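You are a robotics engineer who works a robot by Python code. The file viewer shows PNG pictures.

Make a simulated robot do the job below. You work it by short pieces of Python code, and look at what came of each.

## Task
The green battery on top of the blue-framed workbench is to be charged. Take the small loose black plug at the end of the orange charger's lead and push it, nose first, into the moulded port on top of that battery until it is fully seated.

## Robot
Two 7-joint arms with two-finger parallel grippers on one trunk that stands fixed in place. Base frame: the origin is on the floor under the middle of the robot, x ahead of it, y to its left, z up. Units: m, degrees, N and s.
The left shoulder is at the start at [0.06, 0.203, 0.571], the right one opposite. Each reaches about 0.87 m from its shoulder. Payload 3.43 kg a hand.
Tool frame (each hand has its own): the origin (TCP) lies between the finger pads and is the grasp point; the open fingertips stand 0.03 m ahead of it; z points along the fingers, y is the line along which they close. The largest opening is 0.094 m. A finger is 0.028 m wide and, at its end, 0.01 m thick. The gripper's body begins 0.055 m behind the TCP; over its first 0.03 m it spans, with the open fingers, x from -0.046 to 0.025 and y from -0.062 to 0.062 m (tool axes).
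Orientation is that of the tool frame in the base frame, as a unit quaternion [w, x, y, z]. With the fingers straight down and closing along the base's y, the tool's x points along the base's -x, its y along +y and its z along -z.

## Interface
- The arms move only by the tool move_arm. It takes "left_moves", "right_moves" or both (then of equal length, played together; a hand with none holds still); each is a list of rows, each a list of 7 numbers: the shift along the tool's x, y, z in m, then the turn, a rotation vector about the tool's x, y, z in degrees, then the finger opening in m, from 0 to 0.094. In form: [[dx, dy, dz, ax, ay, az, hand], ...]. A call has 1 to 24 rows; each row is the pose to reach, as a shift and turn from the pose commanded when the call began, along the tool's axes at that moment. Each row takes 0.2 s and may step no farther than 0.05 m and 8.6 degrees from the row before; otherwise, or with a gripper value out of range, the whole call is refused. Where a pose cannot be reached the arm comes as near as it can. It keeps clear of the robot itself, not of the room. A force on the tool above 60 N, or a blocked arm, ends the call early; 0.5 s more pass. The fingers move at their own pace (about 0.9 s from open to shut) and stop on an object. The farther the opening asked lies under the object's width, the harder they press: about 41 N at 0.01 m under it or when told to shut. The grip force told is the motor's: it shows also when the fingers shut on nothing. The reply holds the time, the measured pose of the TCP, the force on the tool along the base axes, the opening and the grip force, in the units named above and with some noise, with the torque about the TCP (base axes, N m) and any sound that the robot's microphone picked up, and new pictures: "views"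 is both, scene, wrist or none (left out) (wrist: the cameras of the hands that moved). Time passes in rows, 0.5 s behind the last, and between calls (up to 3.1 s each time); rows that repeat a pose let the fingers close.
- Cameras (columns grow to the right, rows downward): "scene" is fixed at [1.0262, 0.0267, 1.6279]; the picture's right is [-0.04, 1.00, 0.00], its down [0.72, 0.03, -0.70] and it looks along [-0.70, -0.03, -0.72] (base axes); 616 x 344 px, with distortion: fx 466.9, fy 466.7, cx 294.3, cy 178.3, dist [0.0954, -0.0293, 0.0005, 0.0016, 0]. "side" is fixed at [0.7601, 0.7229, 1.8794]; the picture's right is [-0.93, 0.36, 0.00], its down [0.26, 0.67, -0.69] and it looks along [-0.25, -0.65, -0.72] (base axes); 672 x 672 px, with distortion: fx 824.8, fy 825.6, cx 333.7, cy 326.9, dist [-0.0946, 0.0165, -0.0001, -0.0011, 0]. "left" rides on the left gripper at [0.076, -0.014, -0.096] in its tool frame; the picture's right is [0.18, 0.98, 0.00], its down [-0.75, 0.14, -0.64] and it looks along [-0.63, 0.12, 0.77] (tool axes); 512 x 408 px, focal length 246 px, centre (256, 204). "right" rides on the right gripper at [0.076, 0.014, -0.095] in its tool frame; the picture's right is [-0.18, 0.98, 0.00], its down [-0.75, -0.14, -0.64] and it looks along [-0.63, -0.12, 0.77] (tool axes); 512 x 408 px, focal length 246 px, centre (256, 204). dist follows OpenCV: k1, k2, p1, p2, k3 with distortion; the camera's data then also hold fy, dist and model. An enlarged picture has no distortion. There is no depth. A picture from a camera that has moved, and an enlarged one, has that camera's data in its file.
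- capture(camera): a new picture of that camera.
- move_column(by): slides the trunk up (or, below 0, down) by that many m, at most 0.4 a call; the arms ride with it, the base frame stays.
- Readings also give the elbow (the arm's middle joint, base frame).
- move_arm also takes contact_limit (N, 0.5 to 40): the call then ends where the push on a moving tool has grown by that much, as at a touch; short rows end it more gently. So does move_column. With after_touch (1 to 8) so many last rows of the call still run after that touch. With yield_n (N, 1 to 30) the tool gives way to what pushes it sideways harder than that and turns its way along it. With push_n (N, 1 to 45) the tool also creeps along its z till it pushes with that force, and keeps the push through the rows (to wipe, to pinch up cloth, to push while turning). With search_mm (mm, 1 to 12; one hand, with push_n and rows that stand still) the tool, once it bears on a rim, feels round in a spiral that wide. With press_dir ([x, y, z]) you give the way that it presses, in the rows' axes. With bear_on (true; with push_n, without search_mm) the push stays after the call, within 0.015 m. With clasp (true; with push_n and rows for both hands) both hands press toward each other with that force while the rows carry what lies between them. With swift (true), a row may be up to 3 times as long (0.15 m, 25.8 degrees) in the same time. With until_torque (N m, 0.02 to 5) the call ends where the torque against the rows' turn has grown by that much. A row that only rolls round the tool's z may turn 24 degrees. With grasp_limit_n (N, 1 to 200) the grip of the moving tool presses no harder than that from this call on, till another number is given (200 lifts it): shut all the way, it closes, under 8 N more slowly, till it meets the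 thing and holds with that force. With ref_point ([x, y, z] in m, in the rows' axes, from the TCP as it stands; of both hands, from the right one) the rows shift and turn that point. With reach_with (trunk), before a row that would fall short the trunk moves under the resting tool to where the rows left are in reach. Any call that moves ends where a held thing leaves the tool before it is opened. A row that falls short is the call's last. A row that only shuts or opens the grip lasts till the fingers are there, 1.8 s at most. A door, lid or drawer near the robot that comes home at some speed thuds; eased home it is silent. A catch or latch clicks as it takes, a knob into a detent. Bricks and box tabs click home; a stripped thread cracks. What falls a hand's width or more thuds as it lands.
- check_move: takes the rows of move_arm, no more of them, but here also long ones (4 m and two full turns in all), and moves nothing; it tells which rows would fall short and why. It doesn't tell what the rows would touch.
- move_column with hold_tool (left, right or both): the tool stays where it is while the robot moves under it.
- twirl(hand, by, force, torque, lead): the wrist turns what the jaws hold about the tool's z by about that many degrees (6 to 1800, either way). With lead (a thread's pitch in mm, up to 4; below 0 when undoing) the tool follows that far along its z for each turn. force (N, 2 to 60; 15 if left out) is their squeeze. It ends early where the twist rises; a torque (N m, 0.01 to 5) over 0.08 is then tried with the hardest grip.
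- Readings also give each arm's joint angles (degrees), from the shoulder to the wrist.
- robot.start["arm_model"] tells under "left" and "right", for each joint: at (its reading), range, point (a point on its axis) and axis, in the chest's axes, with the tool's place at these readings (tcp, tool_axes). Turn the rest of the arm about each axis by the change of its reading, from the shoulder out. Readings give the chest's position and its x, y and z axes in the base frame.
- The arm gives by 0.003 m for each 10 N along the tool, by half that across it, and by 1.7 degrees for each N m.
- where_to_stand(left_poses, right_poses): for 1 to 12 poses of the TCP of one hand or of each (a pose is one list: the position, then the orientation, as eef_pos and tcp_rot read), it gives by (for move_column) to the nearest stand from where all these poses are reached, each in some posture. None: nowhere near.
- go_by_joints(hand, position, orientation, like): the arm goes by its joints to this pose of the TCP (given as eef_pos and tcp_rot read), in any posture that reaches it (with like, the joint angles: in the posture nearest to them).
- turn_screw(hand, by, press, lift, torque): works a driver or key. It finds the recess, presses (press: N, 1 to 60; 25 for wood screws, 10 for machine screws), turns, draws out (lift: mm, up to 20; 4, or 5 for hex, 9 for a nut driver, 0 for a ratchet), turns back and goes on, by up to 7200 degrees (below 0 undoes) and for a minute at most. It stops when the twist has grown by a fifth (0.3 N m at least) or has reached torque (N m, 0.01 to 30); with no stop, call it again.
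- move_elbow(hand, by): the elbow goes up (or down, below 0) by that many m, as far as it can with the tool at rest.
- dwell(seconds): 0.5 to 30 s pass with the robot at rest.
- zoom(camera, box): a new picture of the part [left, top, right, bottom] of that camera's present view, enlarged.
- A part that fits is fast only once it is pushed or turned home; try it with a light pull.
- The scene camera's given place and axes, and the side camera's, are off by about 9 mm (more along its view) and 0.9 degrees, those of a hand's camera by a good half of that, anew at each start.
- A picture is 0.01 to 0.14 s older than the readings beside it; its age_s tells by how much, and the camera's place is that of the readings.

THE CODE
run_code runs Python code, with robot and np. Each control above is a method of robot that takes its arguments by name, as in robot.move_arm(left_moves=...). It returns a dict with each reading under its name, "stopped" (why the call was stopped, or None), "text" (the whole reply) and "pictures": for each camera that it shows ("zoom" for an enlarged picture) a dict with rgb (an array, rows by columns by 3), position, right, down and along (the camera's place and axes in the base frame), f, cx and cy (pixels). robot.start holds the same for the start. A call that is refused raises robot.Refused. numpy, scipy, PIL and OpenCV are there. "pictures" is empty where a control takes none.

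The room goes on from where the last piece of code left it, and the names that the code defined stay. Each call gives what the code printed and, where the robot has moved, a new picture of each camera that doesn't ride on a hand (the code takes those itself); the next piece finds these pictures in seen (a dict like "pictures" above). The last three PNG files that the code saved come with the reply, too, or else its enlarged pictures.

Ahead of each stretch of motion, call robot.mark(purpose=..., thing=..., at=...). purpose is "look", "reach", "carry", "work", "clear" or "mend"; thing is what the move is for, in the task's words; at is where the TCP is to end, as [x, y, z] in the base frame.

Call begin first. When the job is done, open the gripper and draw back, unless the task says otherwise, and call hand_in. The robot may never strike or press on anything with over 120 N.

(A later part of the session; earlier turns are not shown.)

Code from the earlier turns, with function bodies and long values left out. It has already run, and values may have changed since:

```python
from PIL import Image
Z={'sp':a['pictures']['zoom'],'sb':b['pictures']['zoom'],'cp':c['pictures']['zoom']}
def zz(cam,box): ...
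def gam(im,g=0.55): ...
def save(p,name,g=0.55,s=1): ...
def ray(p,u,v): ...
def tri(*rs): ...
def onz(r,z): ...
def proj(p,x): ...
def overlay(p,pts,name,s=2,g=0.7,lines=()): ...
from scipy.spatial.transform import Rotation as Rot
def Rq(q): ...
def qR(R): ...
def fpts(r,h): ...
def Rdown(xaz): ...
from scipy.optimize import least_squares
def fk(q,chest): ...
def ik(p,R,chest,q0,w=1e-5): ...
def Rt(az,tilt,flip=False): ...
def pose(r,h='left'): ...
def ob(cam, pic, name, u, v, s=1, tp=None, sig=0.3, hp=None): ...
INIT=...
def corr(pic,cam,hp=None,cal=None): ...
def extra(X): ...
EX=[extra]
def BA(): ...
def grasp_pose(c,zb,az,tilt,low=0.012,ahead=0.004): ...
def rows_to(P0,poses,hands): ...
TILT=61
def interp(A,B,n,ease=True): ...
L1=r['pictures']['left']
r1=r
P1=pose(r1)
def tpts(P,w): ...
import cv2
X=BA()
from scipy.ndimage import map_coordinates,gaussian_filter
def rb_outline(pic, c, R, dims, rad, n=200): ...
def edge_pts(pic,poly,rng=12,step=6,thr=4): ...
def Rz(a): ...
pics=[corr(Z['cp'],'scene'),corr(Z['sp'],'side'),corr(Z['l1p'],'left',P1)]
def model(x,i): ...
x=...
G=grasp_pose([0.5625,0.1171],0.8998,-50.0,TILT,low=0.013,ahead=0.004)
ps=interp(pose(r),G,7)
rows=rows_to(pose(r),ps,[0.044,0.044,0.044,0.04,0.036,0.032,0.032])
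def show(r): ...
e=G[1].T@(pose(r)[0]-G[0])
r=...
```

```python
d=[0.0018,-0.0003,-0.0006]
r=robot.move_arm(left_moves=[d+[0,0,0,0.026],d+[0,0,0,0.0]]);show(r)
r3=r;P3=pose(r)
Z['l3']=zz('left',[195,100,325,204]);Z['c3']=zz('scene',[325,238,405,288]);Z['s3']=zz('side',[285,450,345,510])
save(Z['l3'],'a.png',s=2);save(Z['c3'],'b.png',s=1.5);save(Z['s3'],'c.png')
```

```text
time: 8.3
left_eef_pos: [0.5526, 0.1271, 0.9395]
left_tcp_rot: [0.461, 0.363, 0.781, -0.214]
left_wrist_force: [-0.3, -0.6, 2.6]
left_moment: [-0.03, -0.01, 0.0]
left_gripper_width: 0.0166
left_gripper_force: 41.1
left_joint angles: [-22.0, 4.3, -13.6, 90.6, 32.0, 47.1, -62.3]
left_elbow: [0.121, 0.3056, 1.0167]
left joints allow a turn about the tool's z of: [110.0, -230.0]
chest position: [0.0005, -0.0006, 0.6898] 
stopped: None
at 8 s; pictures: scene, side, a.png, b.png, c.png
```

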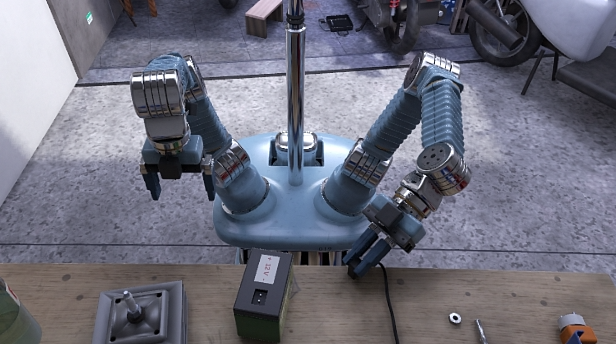

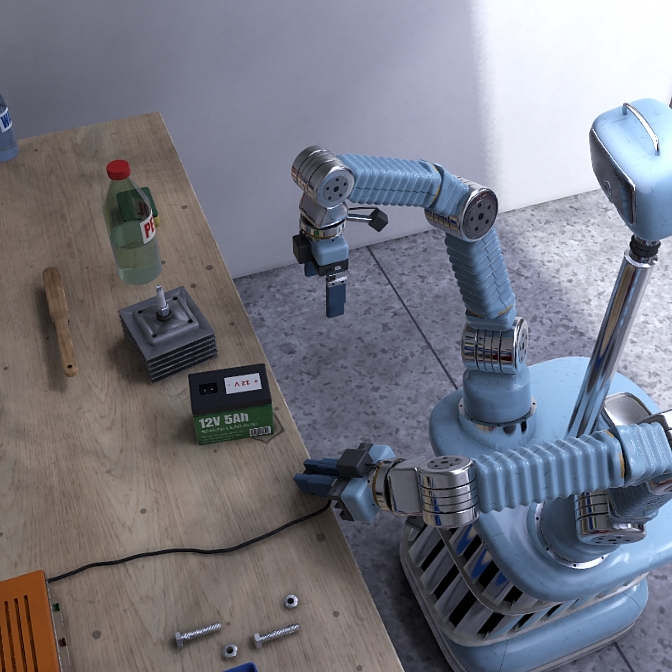

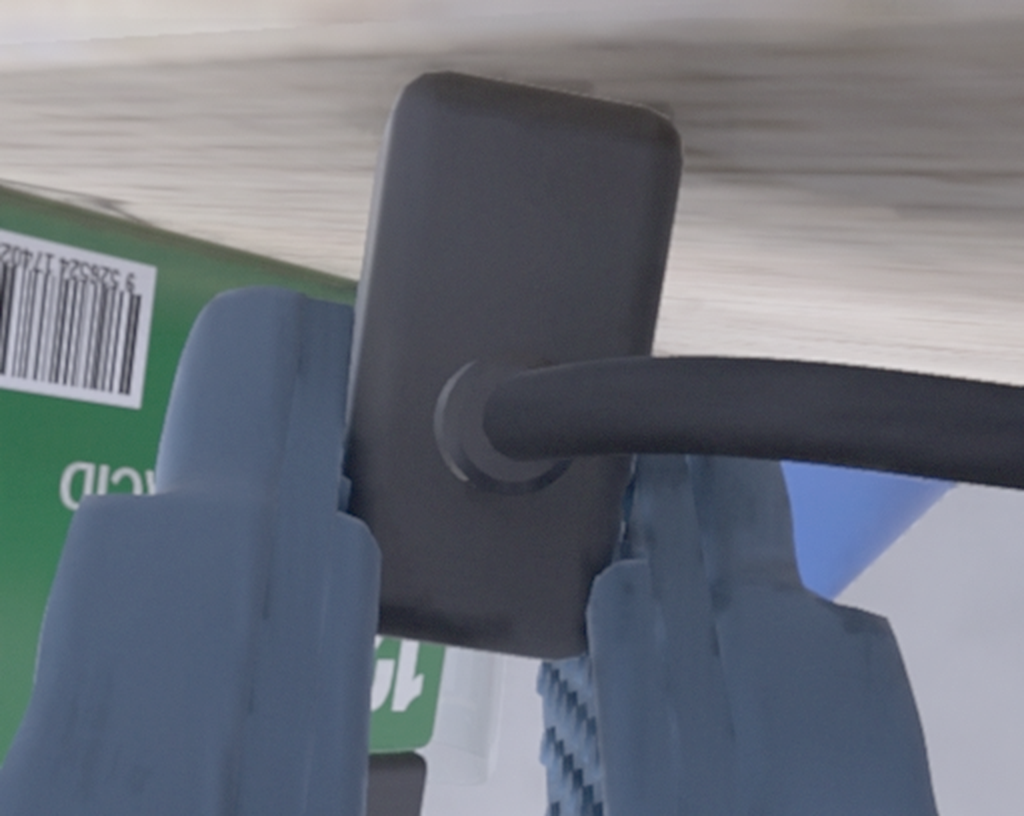

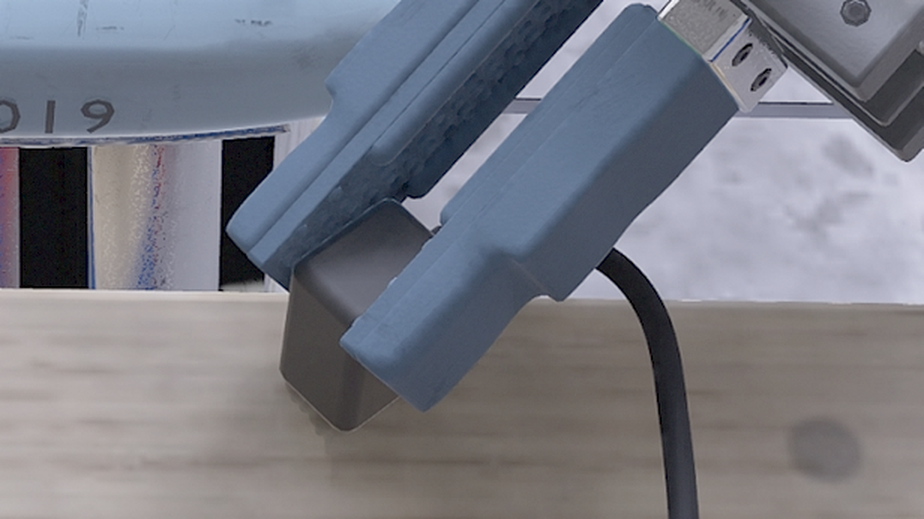

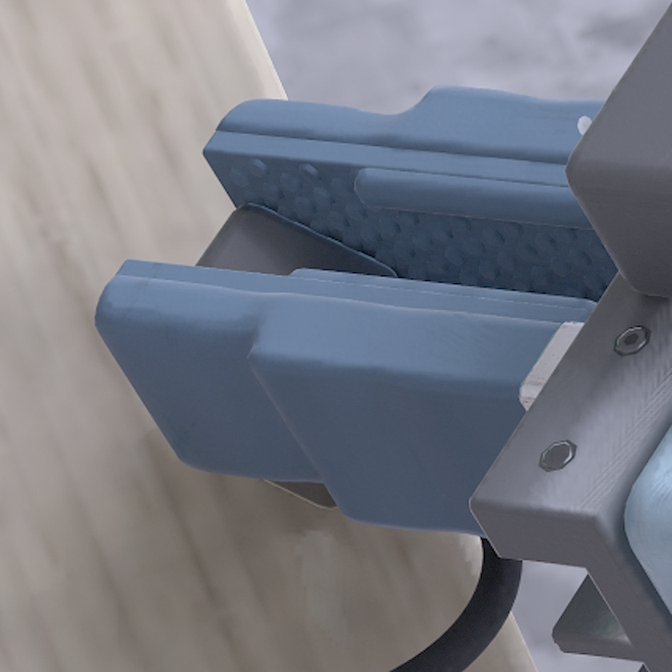

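```python
NOSE=P3[1].T@(np.array([0.5625,0.1171,0.8998])-P3[0]);print(NOSE);NOSE[1]=0
PORT=np.mean([X[f'port{i}'] for i in range(4)],0)
d=X['lab3']+X['lab2']-X['lab0']-X['lab1']+X['port2']+X['port3']-X['port0']-X['port1'];AZ=np.degrees(np.arctan2(d[1],d[0]));print(PORT,AZ)
n0=P3[0]+P3[1]@NOSE;n3=PORT+[0,0,0.02]
n1=n0+[0,0,0.125];n2=np.array([0.60,0.05,1.035])
ps=[];N=16
for i in range(1,N+1):
    s=i/N;s=0.35*s+0.65*(3*s*s-2*s**3)
    n=(1-s)**3*n0+3*s*(1-s)**2*n1+3*s*s*(1-s)*n2+s**3*n3
    u=np.clip((s-0.08)/0.92,0,1);R=Rt(-50+(AZ+50)*u,TILT);ps.append((n-R@NOSE,R));print(n,ps[-1][0]+R@[0.076,-0.014,-0.096])
rows=rows_to((P3[0],Rt(-50,TILT)),ps,0.0)
chk=robot.check_move(left_moves=rows)['text'];print(chk)
if chk.startswith('every'):
    robot.mark(purpose='carry',thing='the small black plug, to the port on the battery',at=list(ps[-1][0]))
    r=robot.move_arm(left_moves=rows,views='wrist');show(r);print(ps[-1][0],np.array(qR(ps[-1][1])))
    r4=r;P4=pose(r);L4=r['pictures']['left'];HOV=ps[-1]
    Z['l4']=zz('left',[185,45,345,173]);Z['c4']=zz('scene',[220,262,310,313]);Z['s4']=zz('side',[180,345,240,405])
    save(Z['l4'],'a.png',s=2);save(Z['c4'],'b.png',s=2);save(Z['s4'],'c.png',s=1.5)
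```

```text
[0.028  0.0011 0.0315]
[ 0.66   -0.04    0.9844] -9.612971857468038
[0.5618 0.1162 0.9104] [0.4644 0.2105 0.9302]
[0.5622 0.1154 0.9249] [0.4649 0.2096 0.9447]
[0.5634 0.1133 0.9416] [0.4629 0.2041 0.9614]
[0.5657 0.1096 0.9589] [0.4608 0.1953 0.9787]
[0.5691 0.1037 0.9753] [0.4598 0.1836 0.9951]
[0.5741 0.0954 0.9899] [0.4602 0.1688 1.0097]
[0.5805 0.0848 1.0017] [0.4623 0.151  1.0215]
[0.5883 0.0719 1.0104] [0.4662 0.1306 1.0302]
[0.5974 0.0573 1.016 ] [0.4718 0.108  1.0358]
[0.6074 0.0413 1.0186] [0.4789 0.0842 1.0384]
[0.6179 0.0247 1.0187] [0.4871 0.06   1.0385]
[0.6284 0.0082 1.0169] [0.4959 0.0364 1.0367]
[ 0.6385 -0.0073  1.0138] [0.5047 0.0144 1.0336]
[ 0.6475 -0.021   1.0103] [ 0.5129 -0.0049  1.0301]
[ 0.6548 -0.0322  1.007 ] [ 0.5198 -0.0205  1.0268]
[ 0.66   -0.04    1.0044] [ 0.5248 -0.0313  1.0242]
every row is in reach
time: 12.8
left_eef_pos: [0.6468, -0.0351, 1.0439]
left_tcp_rot: [0.51, 0.073, 0.856, -0.041]
left_wrist_force: [-0.3, 1.1, -0.2]
left_moment: [-0.01, 0.01, -0.02]
left_gripper_width: 0.0166
left_gripper_force: 41.2
left_joint angles: [-50.1, 37.7, -23.1, 41.6, -24.7, 55.0, 21.8]
left_elbow: [0.2214, 0.1267, 0.9862]
left joints allow a turn about the tool's z of: [200.0, -160.0]
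chest position: [0.0008, -0.0012, 0.6897] 
stopped: None
[ 0.6463 -0.0377  1.0441] [ 0.5058  0.0722  0.8586 -0.0425]
at 13 s; pictures: scene, side, a.png, b.png, c.png
```

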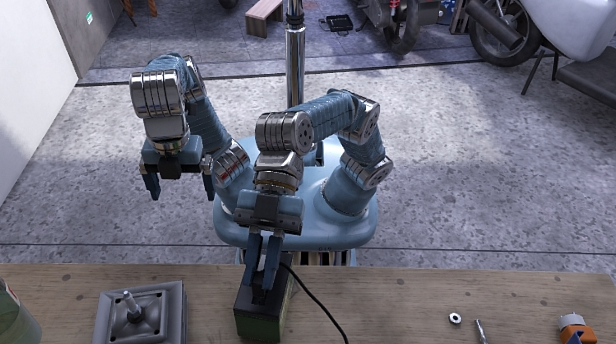

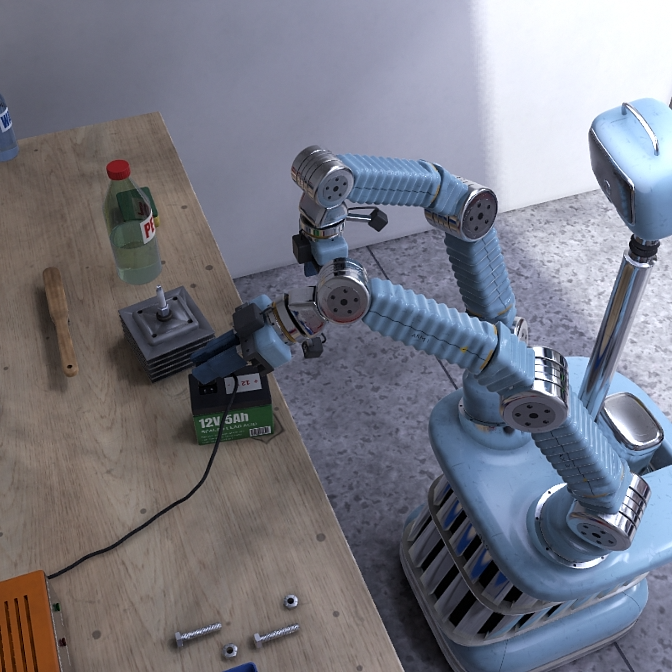

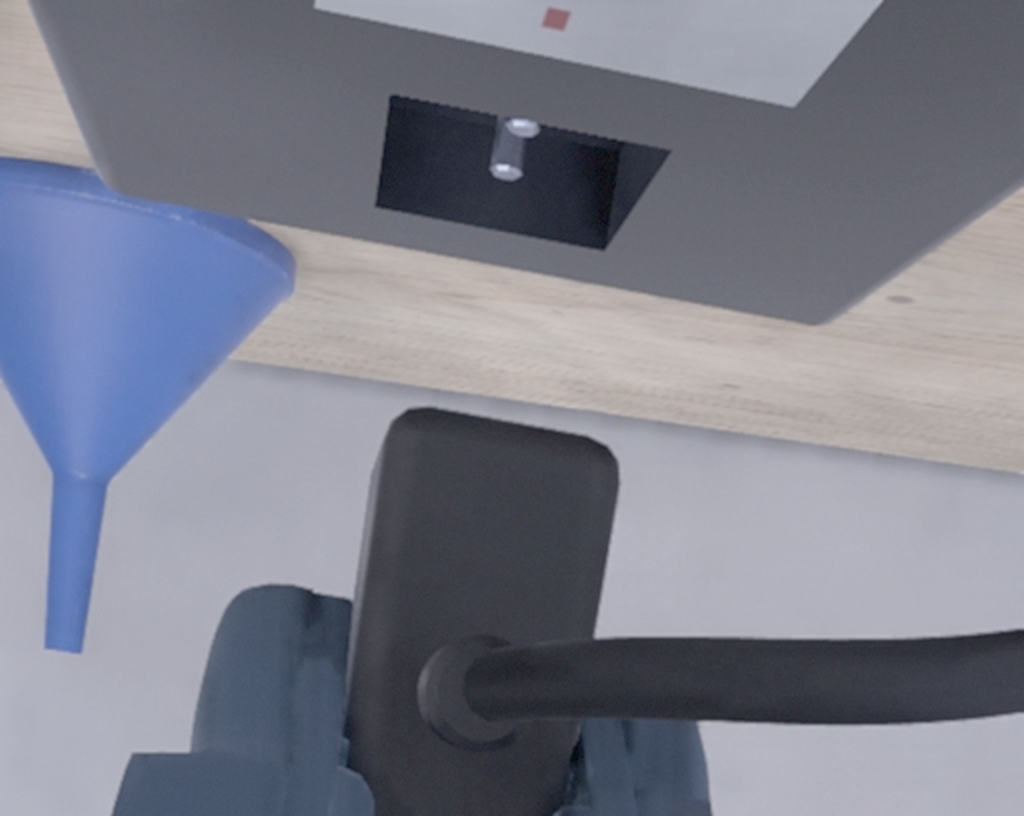

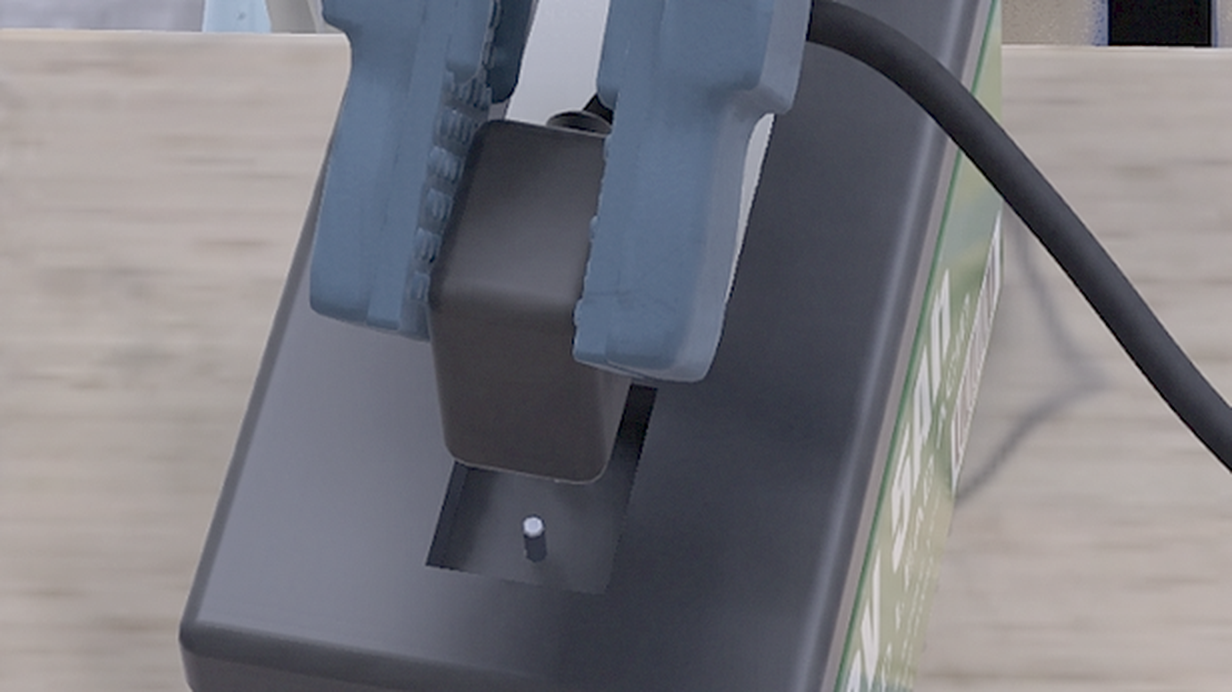

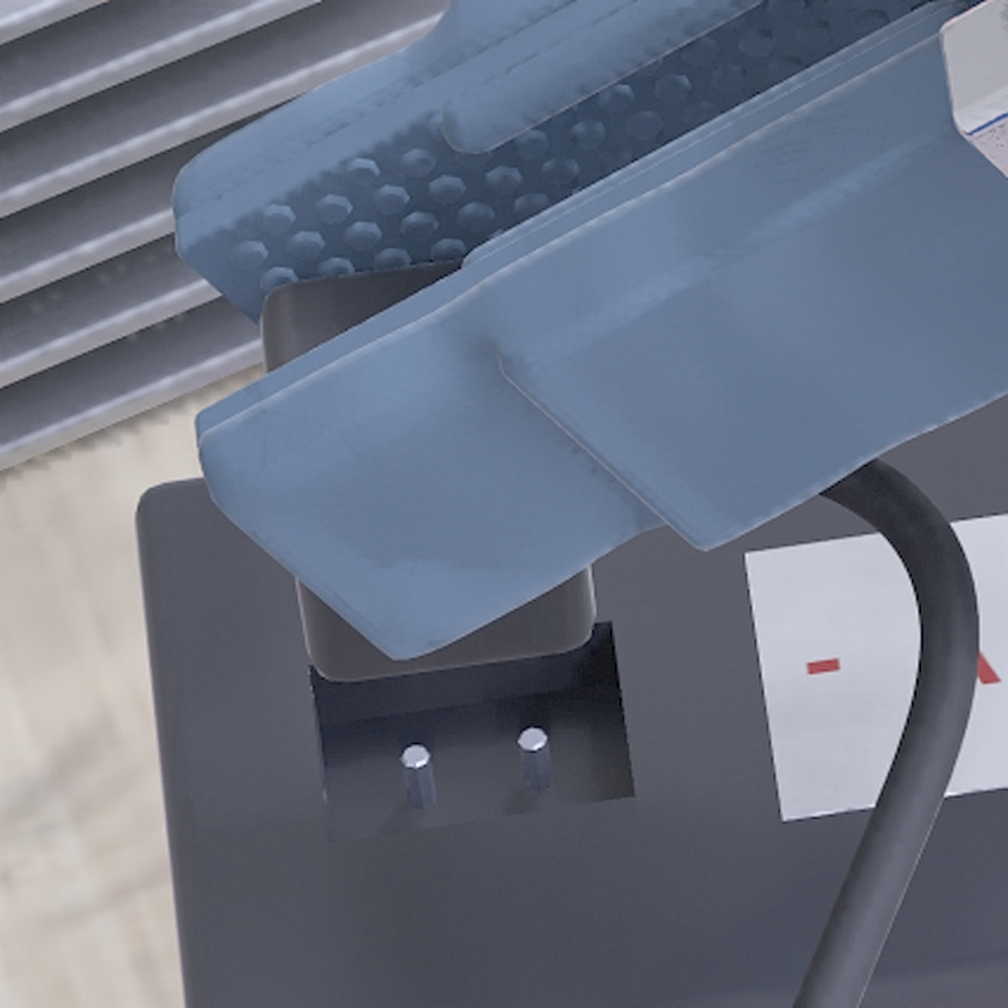

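```python
def local_cal(pic,obs,s):
    # small pose fix of a picture on known world points
    def mk(c):
        o=dict(pic);D=Rot.from_rotvec(c[3:]).as_matrix();o['position']=pic['position']+c[:3]
        for k in('right','down','along'): o[k]=D@pic[k]
        return o
    def f(c):
        p=mk(c);r=[]
        for n,uv in obs.items(): r+=list((proj(p,X[n])-np.array(uv)/s)/p['f']*((X[n]-p['position'])@p['along'])/1e-4)
        return np.r_[r,c[:3]/0.002,c[3:]/np.radians(0.3)]
    so=least_squares(f,np.zeros(6),x_scale=1e-3);print('cal',so.x[:3]*1000,np.degrees(so.x[3:]),'res',so.fun[:-6].round(1));return mk(so.x)
pl=local_cal(corr(Z['l4'],'left',P4),{'port0':(390,95),'port1':(671,150),'port2':(376,206),'port3':(605,250),'pin0':(522,127),'pin1':(506,171),'lab3':(314,9),'lab2':(795,107)},2)
pc=local_cal(corr(Z['c4'],'scene'),{'port1':(658,387),'port2':(426,566),'pin1':(533,525)},2)
psd=local_cal(corr(Z['s4'],'side'),{'port0':(612,621),'port1':(636,797),'pin0':(533,739),'pin1':(415,756),'lab3':(745,553),'lab2':(782,821)},1.5)
SIL=[(pl,2,[(424,408),(500,420),(580,434),(611,452),(619,480),(607,560),(596,630),(370,485),(361,550),(352,620),(398,420)]),
     (pc,2,[(495,119),(540,124),(455,200),(431,290),(435,370),(444,440),(470,465),(530,476),(585,483),(608,465),(620,420)]),
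     (psd,1.5,[(262,320),(266,360),(300,281),(400,268),(450,262),(299,590),(307,650),(340,681),(450,667),(560,653),(596,620),(592,580)])]
def fitplug(SIL,c0):
    def m(x,p): 
        R=Rot.from_rotvec(np.radians(x[3:6])).as_matrix();R=Rz(AZ)@R
        return rb_outline(p,PORT+Rz(AZ)@x[:3]+R@[0,0,x[8]/2],R,x[6:9],0.0029)
    def f(x):
        r=[]
        for p,s,E in SIL:
            eq=m(x,p)[1];E=np.array(E)/s;r+=list((E@eq[:,:2].T+eq[:,2]).max(1)/p['f']*((PORT-p['position'])@p['along'])/1.5e-4)
        return np.r_[r,(x[6:9]-[0.024,0.0178,0.0334])/2e-4]
    so=least_squares(f,np.r_[c0,0,0,0,0.024,0.0178,0.0334],x_scale=[1e-3]*3+[1]*3+[1e-3]*3,loss='soft_l1')
    print('nose in port frame mm',so.x[:3]*1000,'rot',so.x[3:6],'dims',so.x[6:]*1000,'\nres',so.fun.round(1));return so.x
F4=fitplug(SIL,[0,0,0.02])
print('kinematic',Rz(AZ).T@(P4[0]+P4[1]@NOSE-PORT)*1000, Rz(AZ).T@np.degrees(Rot.from_matrix(P4[1]@P3[1].T@Rz(-50)@Rz(AZ).T).as_rotvec()))
for i in range(3):
    c=robot.capture(camera='left');print({k:v for k,v in c.items() if k in('left_eef_pos','time')},c['pictures']['left']['position'])
```

```text
cal [-3.6365 -0.468  -1.3552] [ 0.0104 -0.5764  0.0237] res [ 0.9  0.2  0.7  0.7 -1.  -1.2 -0.3 -1.1  0.9  3.1  0.4  1.5 -0.8 -1.6 -0.8 -1.8]
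cal [-0.7224 -0.0217 -0.6555] [-0.1006 -0.0358 -0.1556] res [-0.5  0.6 -0.3 -0.9  0.8  0.3]
cal [-0.2772  0.1681  0.9812] [ 0.022  -0.0119  0.005 ] res [-0.8  0.9 -1.4 -0.1 -0.8 -0.5 -0.2 -0.   1.1  0.5  2.  -0.8]
nose in port frame mm [ 0.0303  1.6893 19.1051] rot [-0.359  -1.0448 -0.0384] dims [23.9912 17.8925 33.6576] 
res [ 0.   0.5  0.4 -0.6 -0.2  0.1  0.1  0.1  0.4  0.3 -2.  -1.1 -0.4 -0.7 -2.2  0.9 -0.1  0.5  1.   0.1  0.5  0.4 -0.3 -0.2  1.2  1.1  0.8 -0.8 -0.1
 -0.4 -0.2  0.3  0.4  0.6 -0.   0.5  1.3]
kinematic [ 0.4841  2.8032 19.9209] [ 0.2213 -0.4587 -0.1485]
{} [ 0.5264 -0.029   1.0235]
{} [ 0.5264 -0.029   1.0235]
{} [ 0.5264 -0.029   1.0235]
at 13 s; pictures: none, as the robot has not moved
```

```python
def rel_rows(P,dn,rot,n,hand=0.0):
    # dn: nose shift in port frame, rot: deg in port frame about the nose
    A=Rz(AZ);out=[];n0=P[0]+P[1]@NOSE
    for i in range(1,n+1):
        s=i/n;u=min(1,s*1.4)
        R=Rot.from_rotvec(A@np.radians(rot)*u).as_matrix()@P[1]
        out.append((n0+A@(np.array(dn)*[u,u,s])-R@NOSE,R))
    return rows_to(P,out,hand),out[-1]
rows,T=rel_rows(P4,[-F4[0],-F4[1],0.003-F4[2]],[0.2,0.95,0],5)
robot.mark(purpose='carry',thing='the small black plug, to the port on the battery',at=list(T[0]))
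r=robot.move_arm(left_moves=rows,contact_limit=5);show(r);print(T[0])
r5=r;P5=pose(r)
Z['l5']=zz('left',[195,70,325,174]);Z['c5']=zz('scene',[230,276,294,312]);Z['s5']=zz('side',[185,354,233,402])
save(Z['l5'],'a.png',s=2);save(Z['c5'],'b.png',s=2);save(Z['s5'],'c.png',s=1.5)
```

```text
time: 14.1
left_eef_pos: [0.6479, -0.0364, 1.0289]
left_tcp_rot: [0.501, 0.073, 0.862, -0.04]
left_wrist_force: [-0.5, 0.6, -0.6]
left_moment: [-0.01, 0.02, 0.01]
left_gripper_width: 0.0166
left_gripper_force: 41.0
left_joint angles: [-50.5, 36.9, -23.4, 45.2, -25.0, 53.5, 23.0]
left_elbow: [0.216, 0.1298, 0.9868]
left joints allow a turn about the tool's z of: [200.0, -170.0]
chest position: [0.0008, -0.0012, 0.6897] 
stopped: None
[ 0.6471 -0.037   1.028 ]
at 14 s; pictures: scene, side, a.png, b.png, c.png
```

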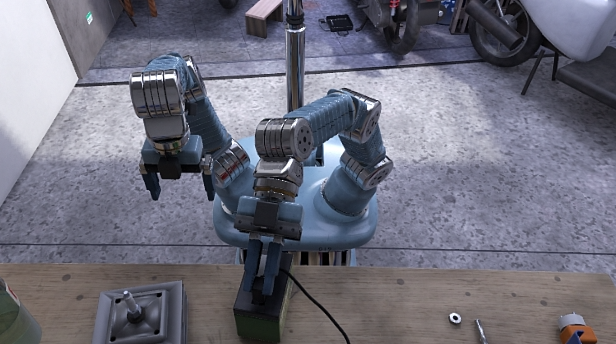

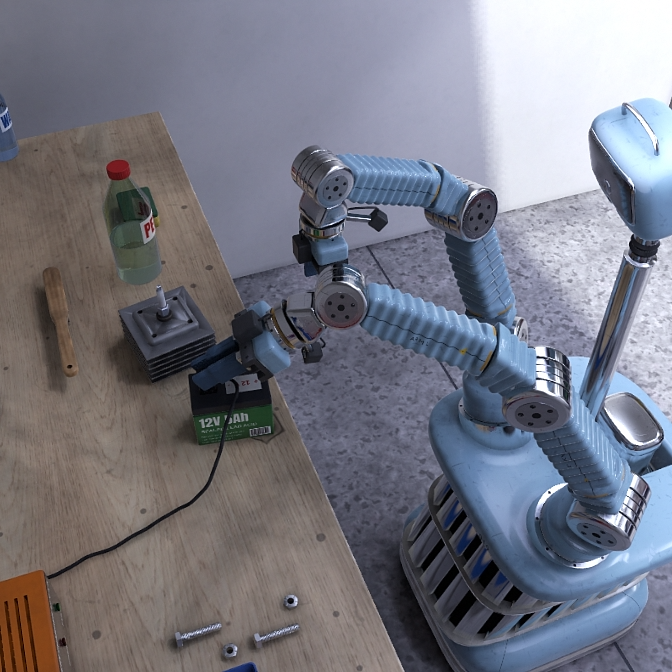

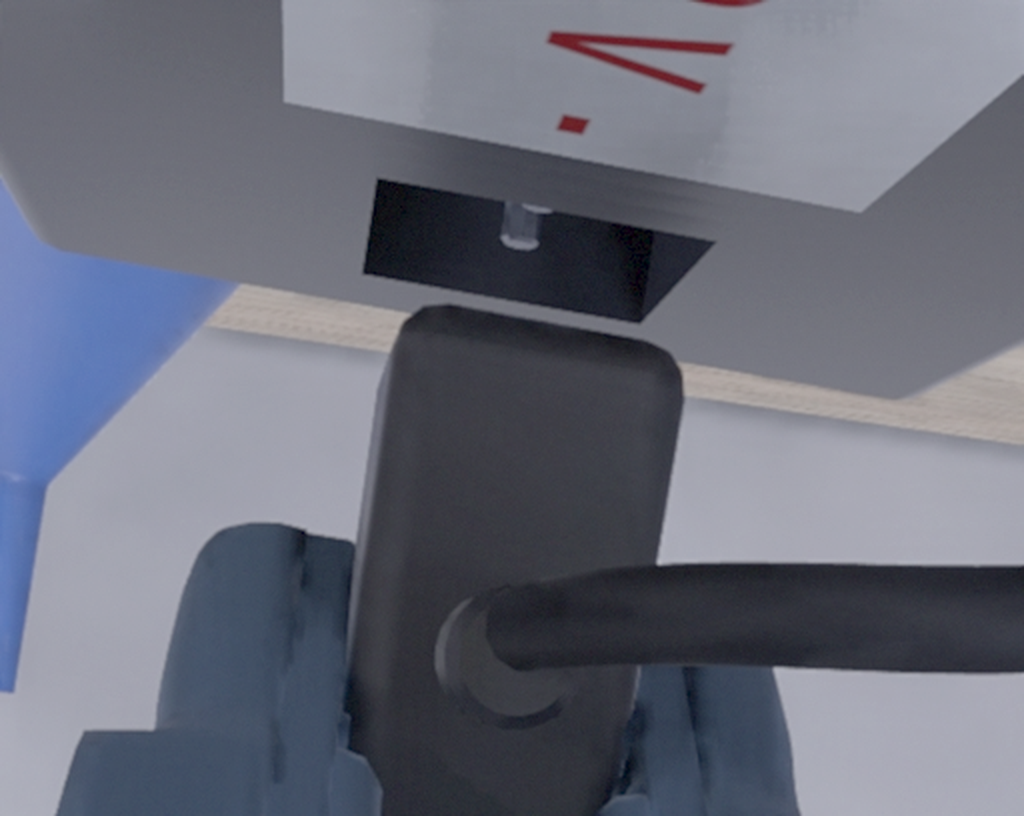

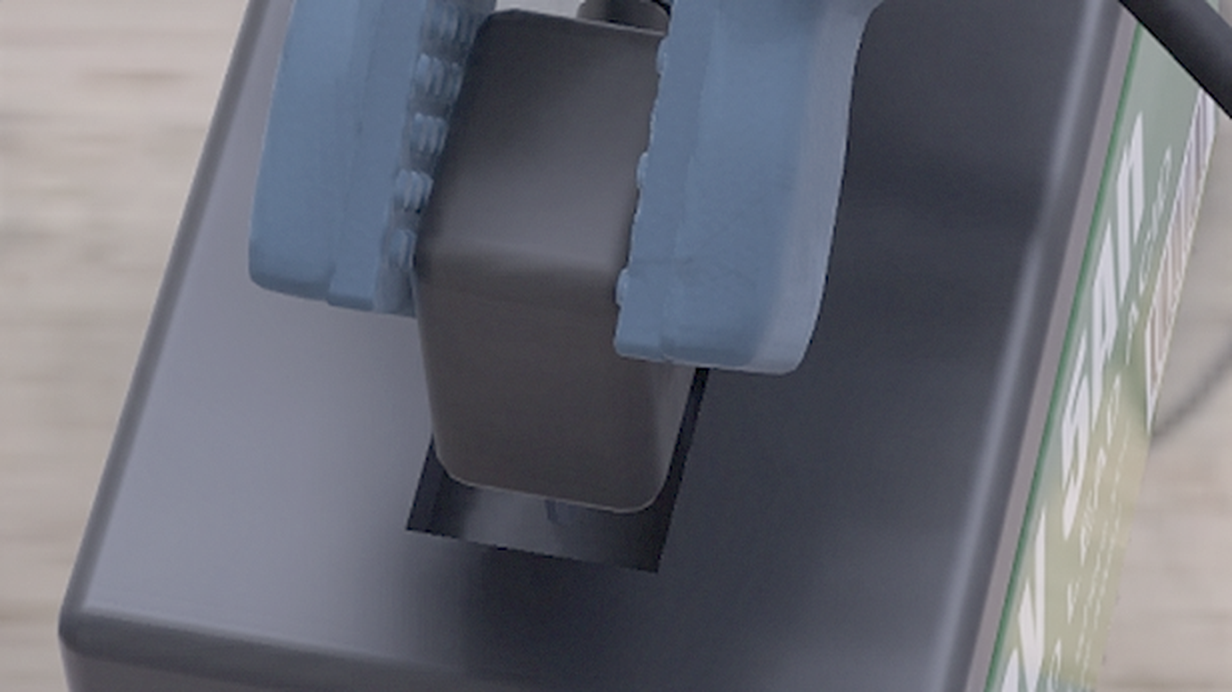

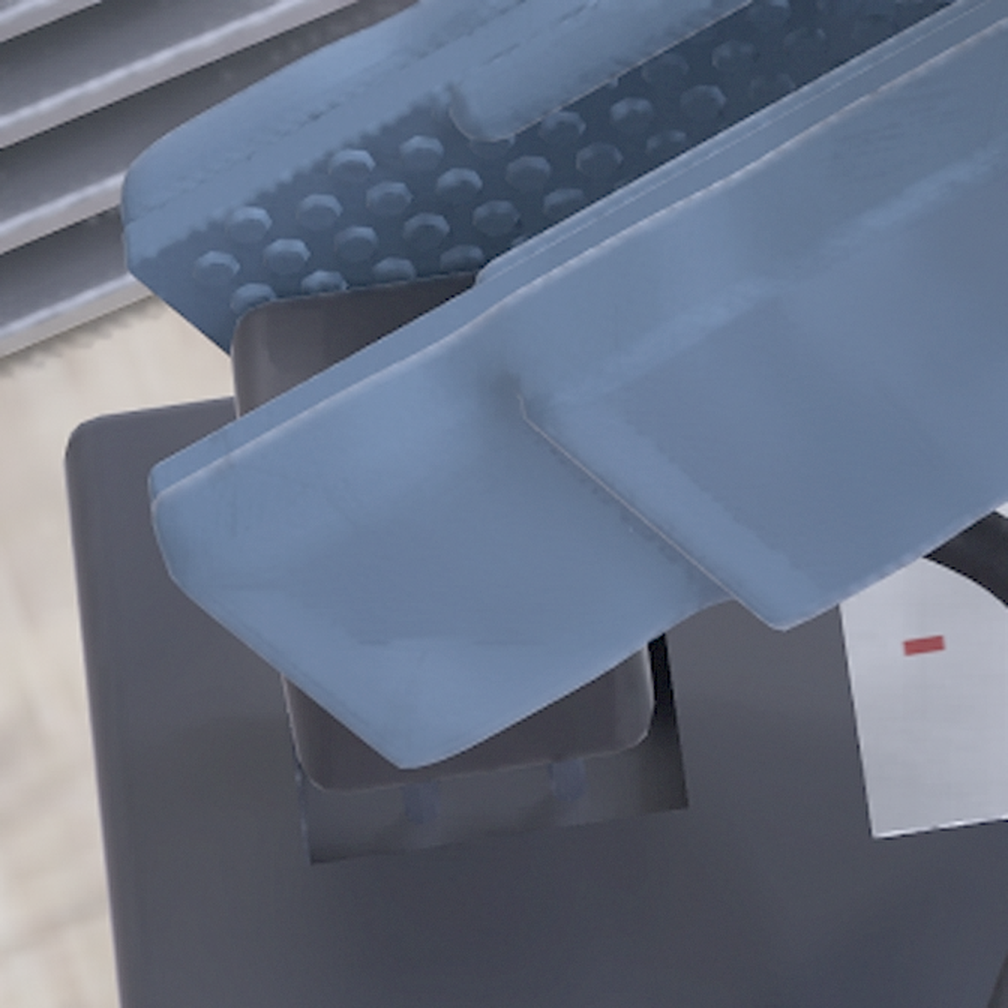

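```python
pl=local_cal(corr(Z['l5'],'left',P5),{'port0':(377,178),'port1':(717,241),'port2':(363,273),'port3':(641,323),'lab3':(285,101),'lab2':(862,212)},2)
pc=local_cal(corr(Z['c5'],'scene'),{'port2':(406,529),'port3':(657,572)},2)
psd=local_cal(corr(Z['s5'],'side'),{'port1':(689,807),'port3':(311,863),'lab2':(873,838)},1.5)
SIL=[(pl,2,[(446,304),(540,321),(635,338),(673,358),(684,392),(672,470),(659,555),(380,400),(367,480),(357,540),(408,320)]),
     (pc,2,[(510,9),(565,16),(450,110),(414,255),(419,330),(434,440),(470,486),(550,500),(625,513),(664,482),(685,405)]),
     (psd,1.5,[(231,350),(237,405),(275,300),(400,283),(465,274),(285,690),(296,760),(335,791),(480,771),(610,752),(654,710),(649,660)])]
F5=fitplug(SIL,[0,0,0.004])
```

```text
cal [-2.1262  0.5753  1.172 ] [ 0.0046 -0.3972  0.0681] res [ 1.4  0.9  0.4  1.1 -0.2 -0.4 -0.3  0.4 -1.  -0.7 -0.3 -1.2]
cal [-0.1448 -0.016  -0.0037] [0.0896 0.0203 0.1696] res [-0.   0.6  0.  -0.6]
cal [-0.0601  0.8262  1.0297] [0.0122 0.0964 0.1257] res [-0.6  0.5 -0.8  0.1  1.4 -0.6]
nose in port frame mm [0.3796 1.2196 5.29  ] rot [ 0.2867  0.1732 -0.1774] dims [24.1618 17.8069 33.6137] 
res [ 0.3  0.6  1.   0.1 -0.3  0.   0.7 -0.8 -0.2  0.3 -0.5 -0.1  0.7  1.3 -1.8  0.4  0.6 -0.4 -0.5 -0.5 -0.1  0.1  0.9  0.7  0.3 -0.  -0.2 -0.3  0.6
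 -0.1 -0.1 -0.1 -0.3 -0.1  0.8  0.   1.1]
at 14 s; pictures: none, as the robot has not moved
```

```python
A=Rz(AZ)
pts=[[-0.0003,-0.0010,-0.001]]+[[-0.0004,-0.0011,-z] for z in (0.0025,0.004,0.0055,0.007,0.0085,0.01,0.0115,0.013,0.0145)]
rows=[list(P5[1].T@A@np.array(p))+[0,0,0,0.0] for p in pts]
robot.mark(purpose='work',thing='push the plug into the port on the battery',at=list(P5[0]+A@pts[-1]))
r=robot.move_arm(left_moves=rows,contact_limit=6);show(r)
r6=r;P6=pose(r);print('nose moved',A.T@(P6[0]+P6[1]@NOSE-P5[0]-P5[1]@NOSE)*1000)
def look(k):
    Z['l'+k]=zz('left',[195,70,325,174]);Z['c'+k]=zz('scene',[230,276,294,312]);Z['s'+k]=zz('side',[185,360,233,408])
    save(Z['l'+k],'a.png',s=2);save(Z['c'+k],'b.png',s=2);save(Z['s'+k],'c.png',s=1.5)
look('6')
```

```text
time: 16.2
left_eef_pos: [0.6477, -0.0374, 1.022]
left_tcp_rot: [0.502, 0.072, 0.861, -0.042]
left_wrist_force: [0.7, -0.7, -0.3]
left_moment: [-0.01, 0.03, -0.01]
left_gripper_width: 0.0166
left_gripper_force: 40.6
left_joint angles: [-51.3, 35.9, -24.0, 48.5, -25.8, 51.3, 24.3]
left_elbow: [0.2145, 0.1303, 0.9923]
left joints allow a turn about the tool's z of: [200.0, -160.0]
chest position: [0.0008, -0.0012, 0.6897]
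stopped in row 8 (left hand): the force on the tool changed by as much as was asked; the commanded pose now lies on the row's line, as far along as the tool got 
stopped: stopped in row 8 (left hand): the force on the tool changed by as much as was asked; the commanded pose now lies on the row's line, as far along as the tool got
nose moved [ 0.0934 -1.1921 -6.8584]
at 16 s; pictures: scene, side, a.png, b.png, c.png
```

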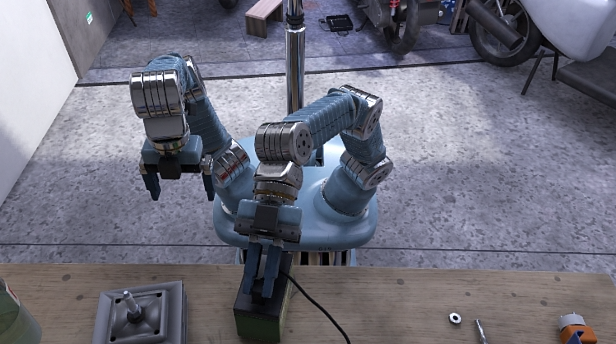

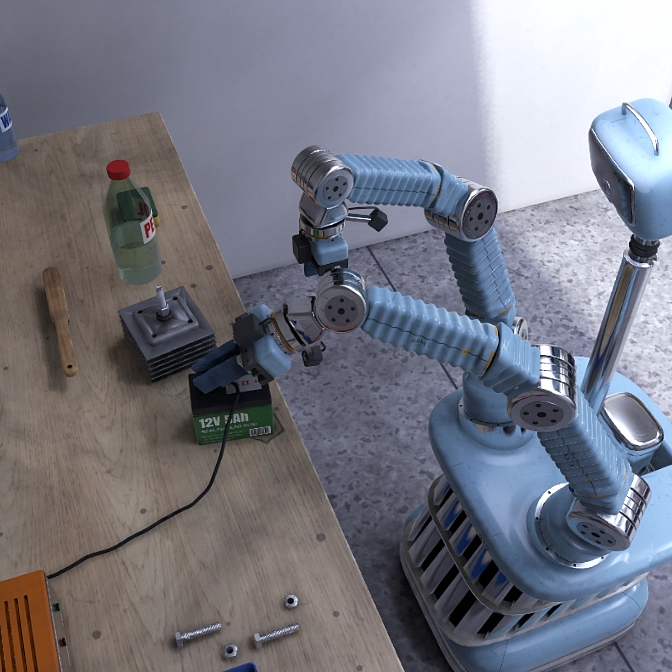

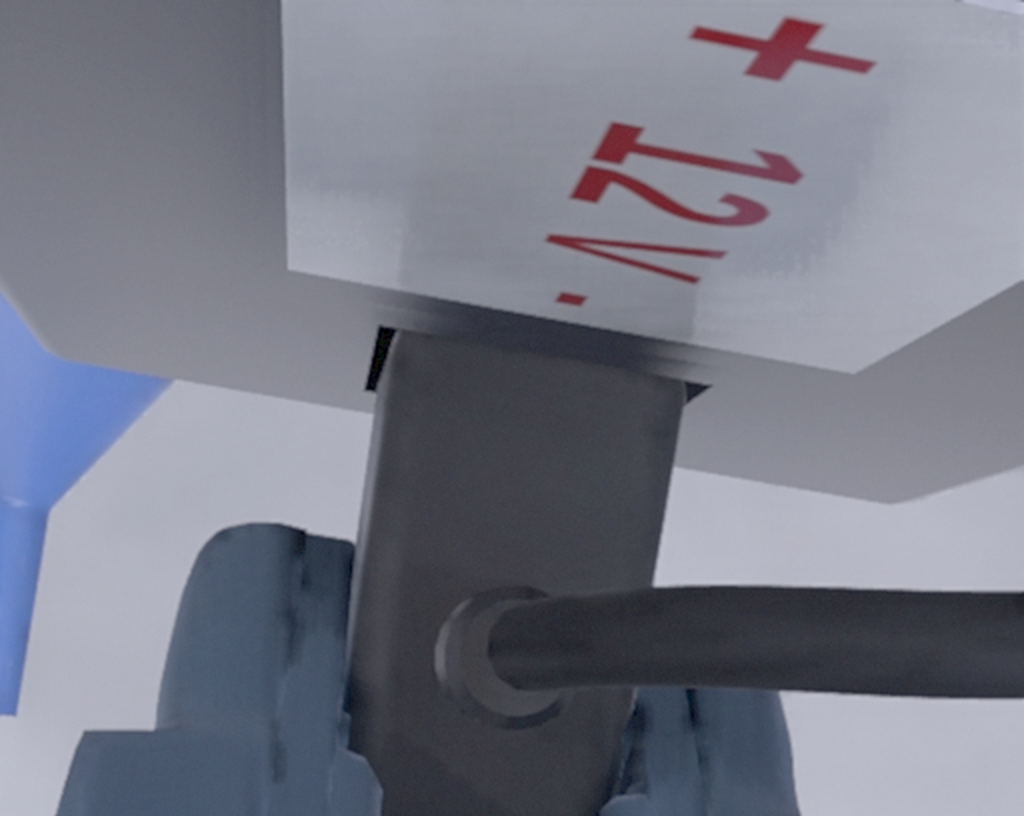

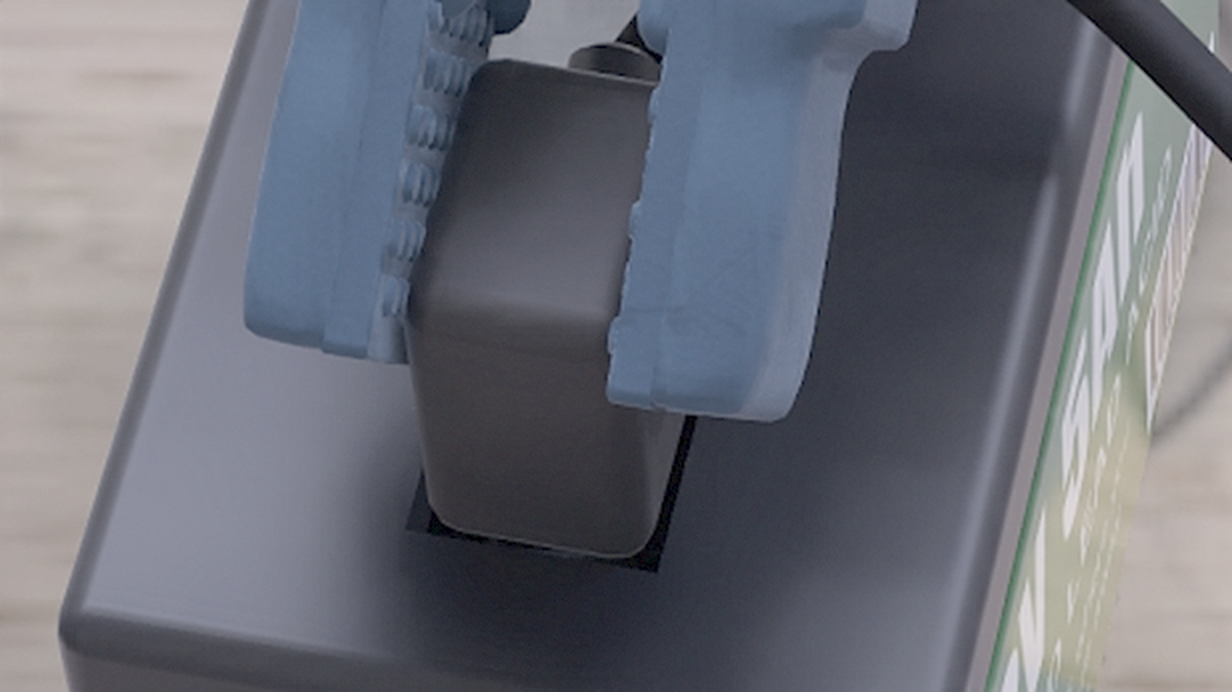

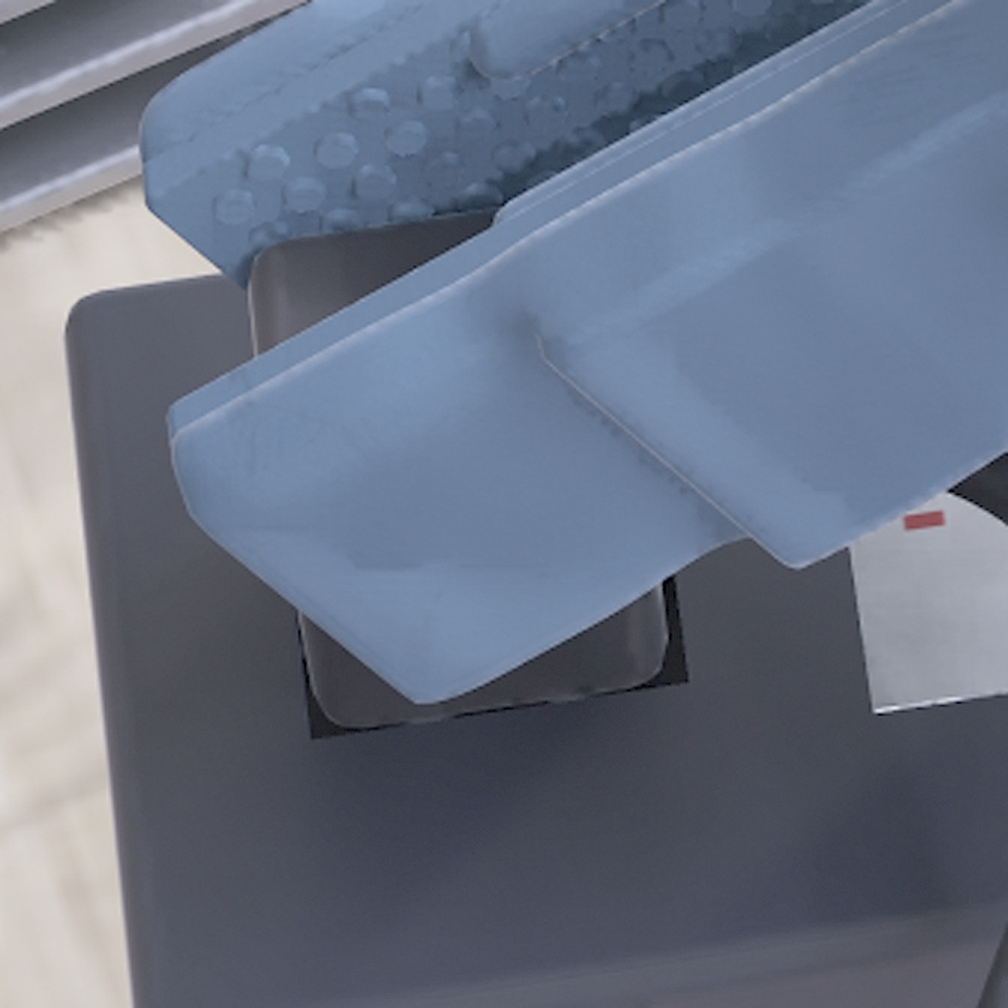

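```python
pts=[[0,0,-z] for z in np.arange(0.0012,0.0121,0.0012)]
rows=[list(P6[1].T@A@np.array(p))+[0,0,0,0.0] for p in pts]
robot.mark(purpose='work',thing='push the plug home in the port on the battery',at=list(P6[0]+[0,0,-0.007]))
r=robot.move_arm(left_moves=rows,contact_limit=30);show(r)
r7=r;P7=pose(r);print('nose moved',A.T@(P7[0]+P7[1]@NOSE-P5[0]-P5[1]@NOSE)*1000)
look('7')
```

```text
time: 18.4
left_eef_pos: [0.6444, -0.0375, 1.0177]
left_tcp_rot: [0.509, 0.073, 0.857, -0.042]
left_wrist_force: [5.8, -2.3, 13.6]
left_moment: [-0.12, -0.36, 0.03]
left_gripper_width: 0.0166
left_gripper_force: 41.4
left_joint angles: [-52.3, 34.7, -24.9, 52.3, -27.1, 48.3, 25.9]
left_elbow: [0.2114, 0.1376, 0.9964]
left joints allow a turn about the tool's z of: [210.0, -170.0]
chest position: [0.0015, -0.0008, 0.6893]
heard: snap 
stopped: None
nose moved [ -2.5086  -1.7717 -10.9358]
at 18 s; pictures: scene, side, a.png, b.png, c.png
```

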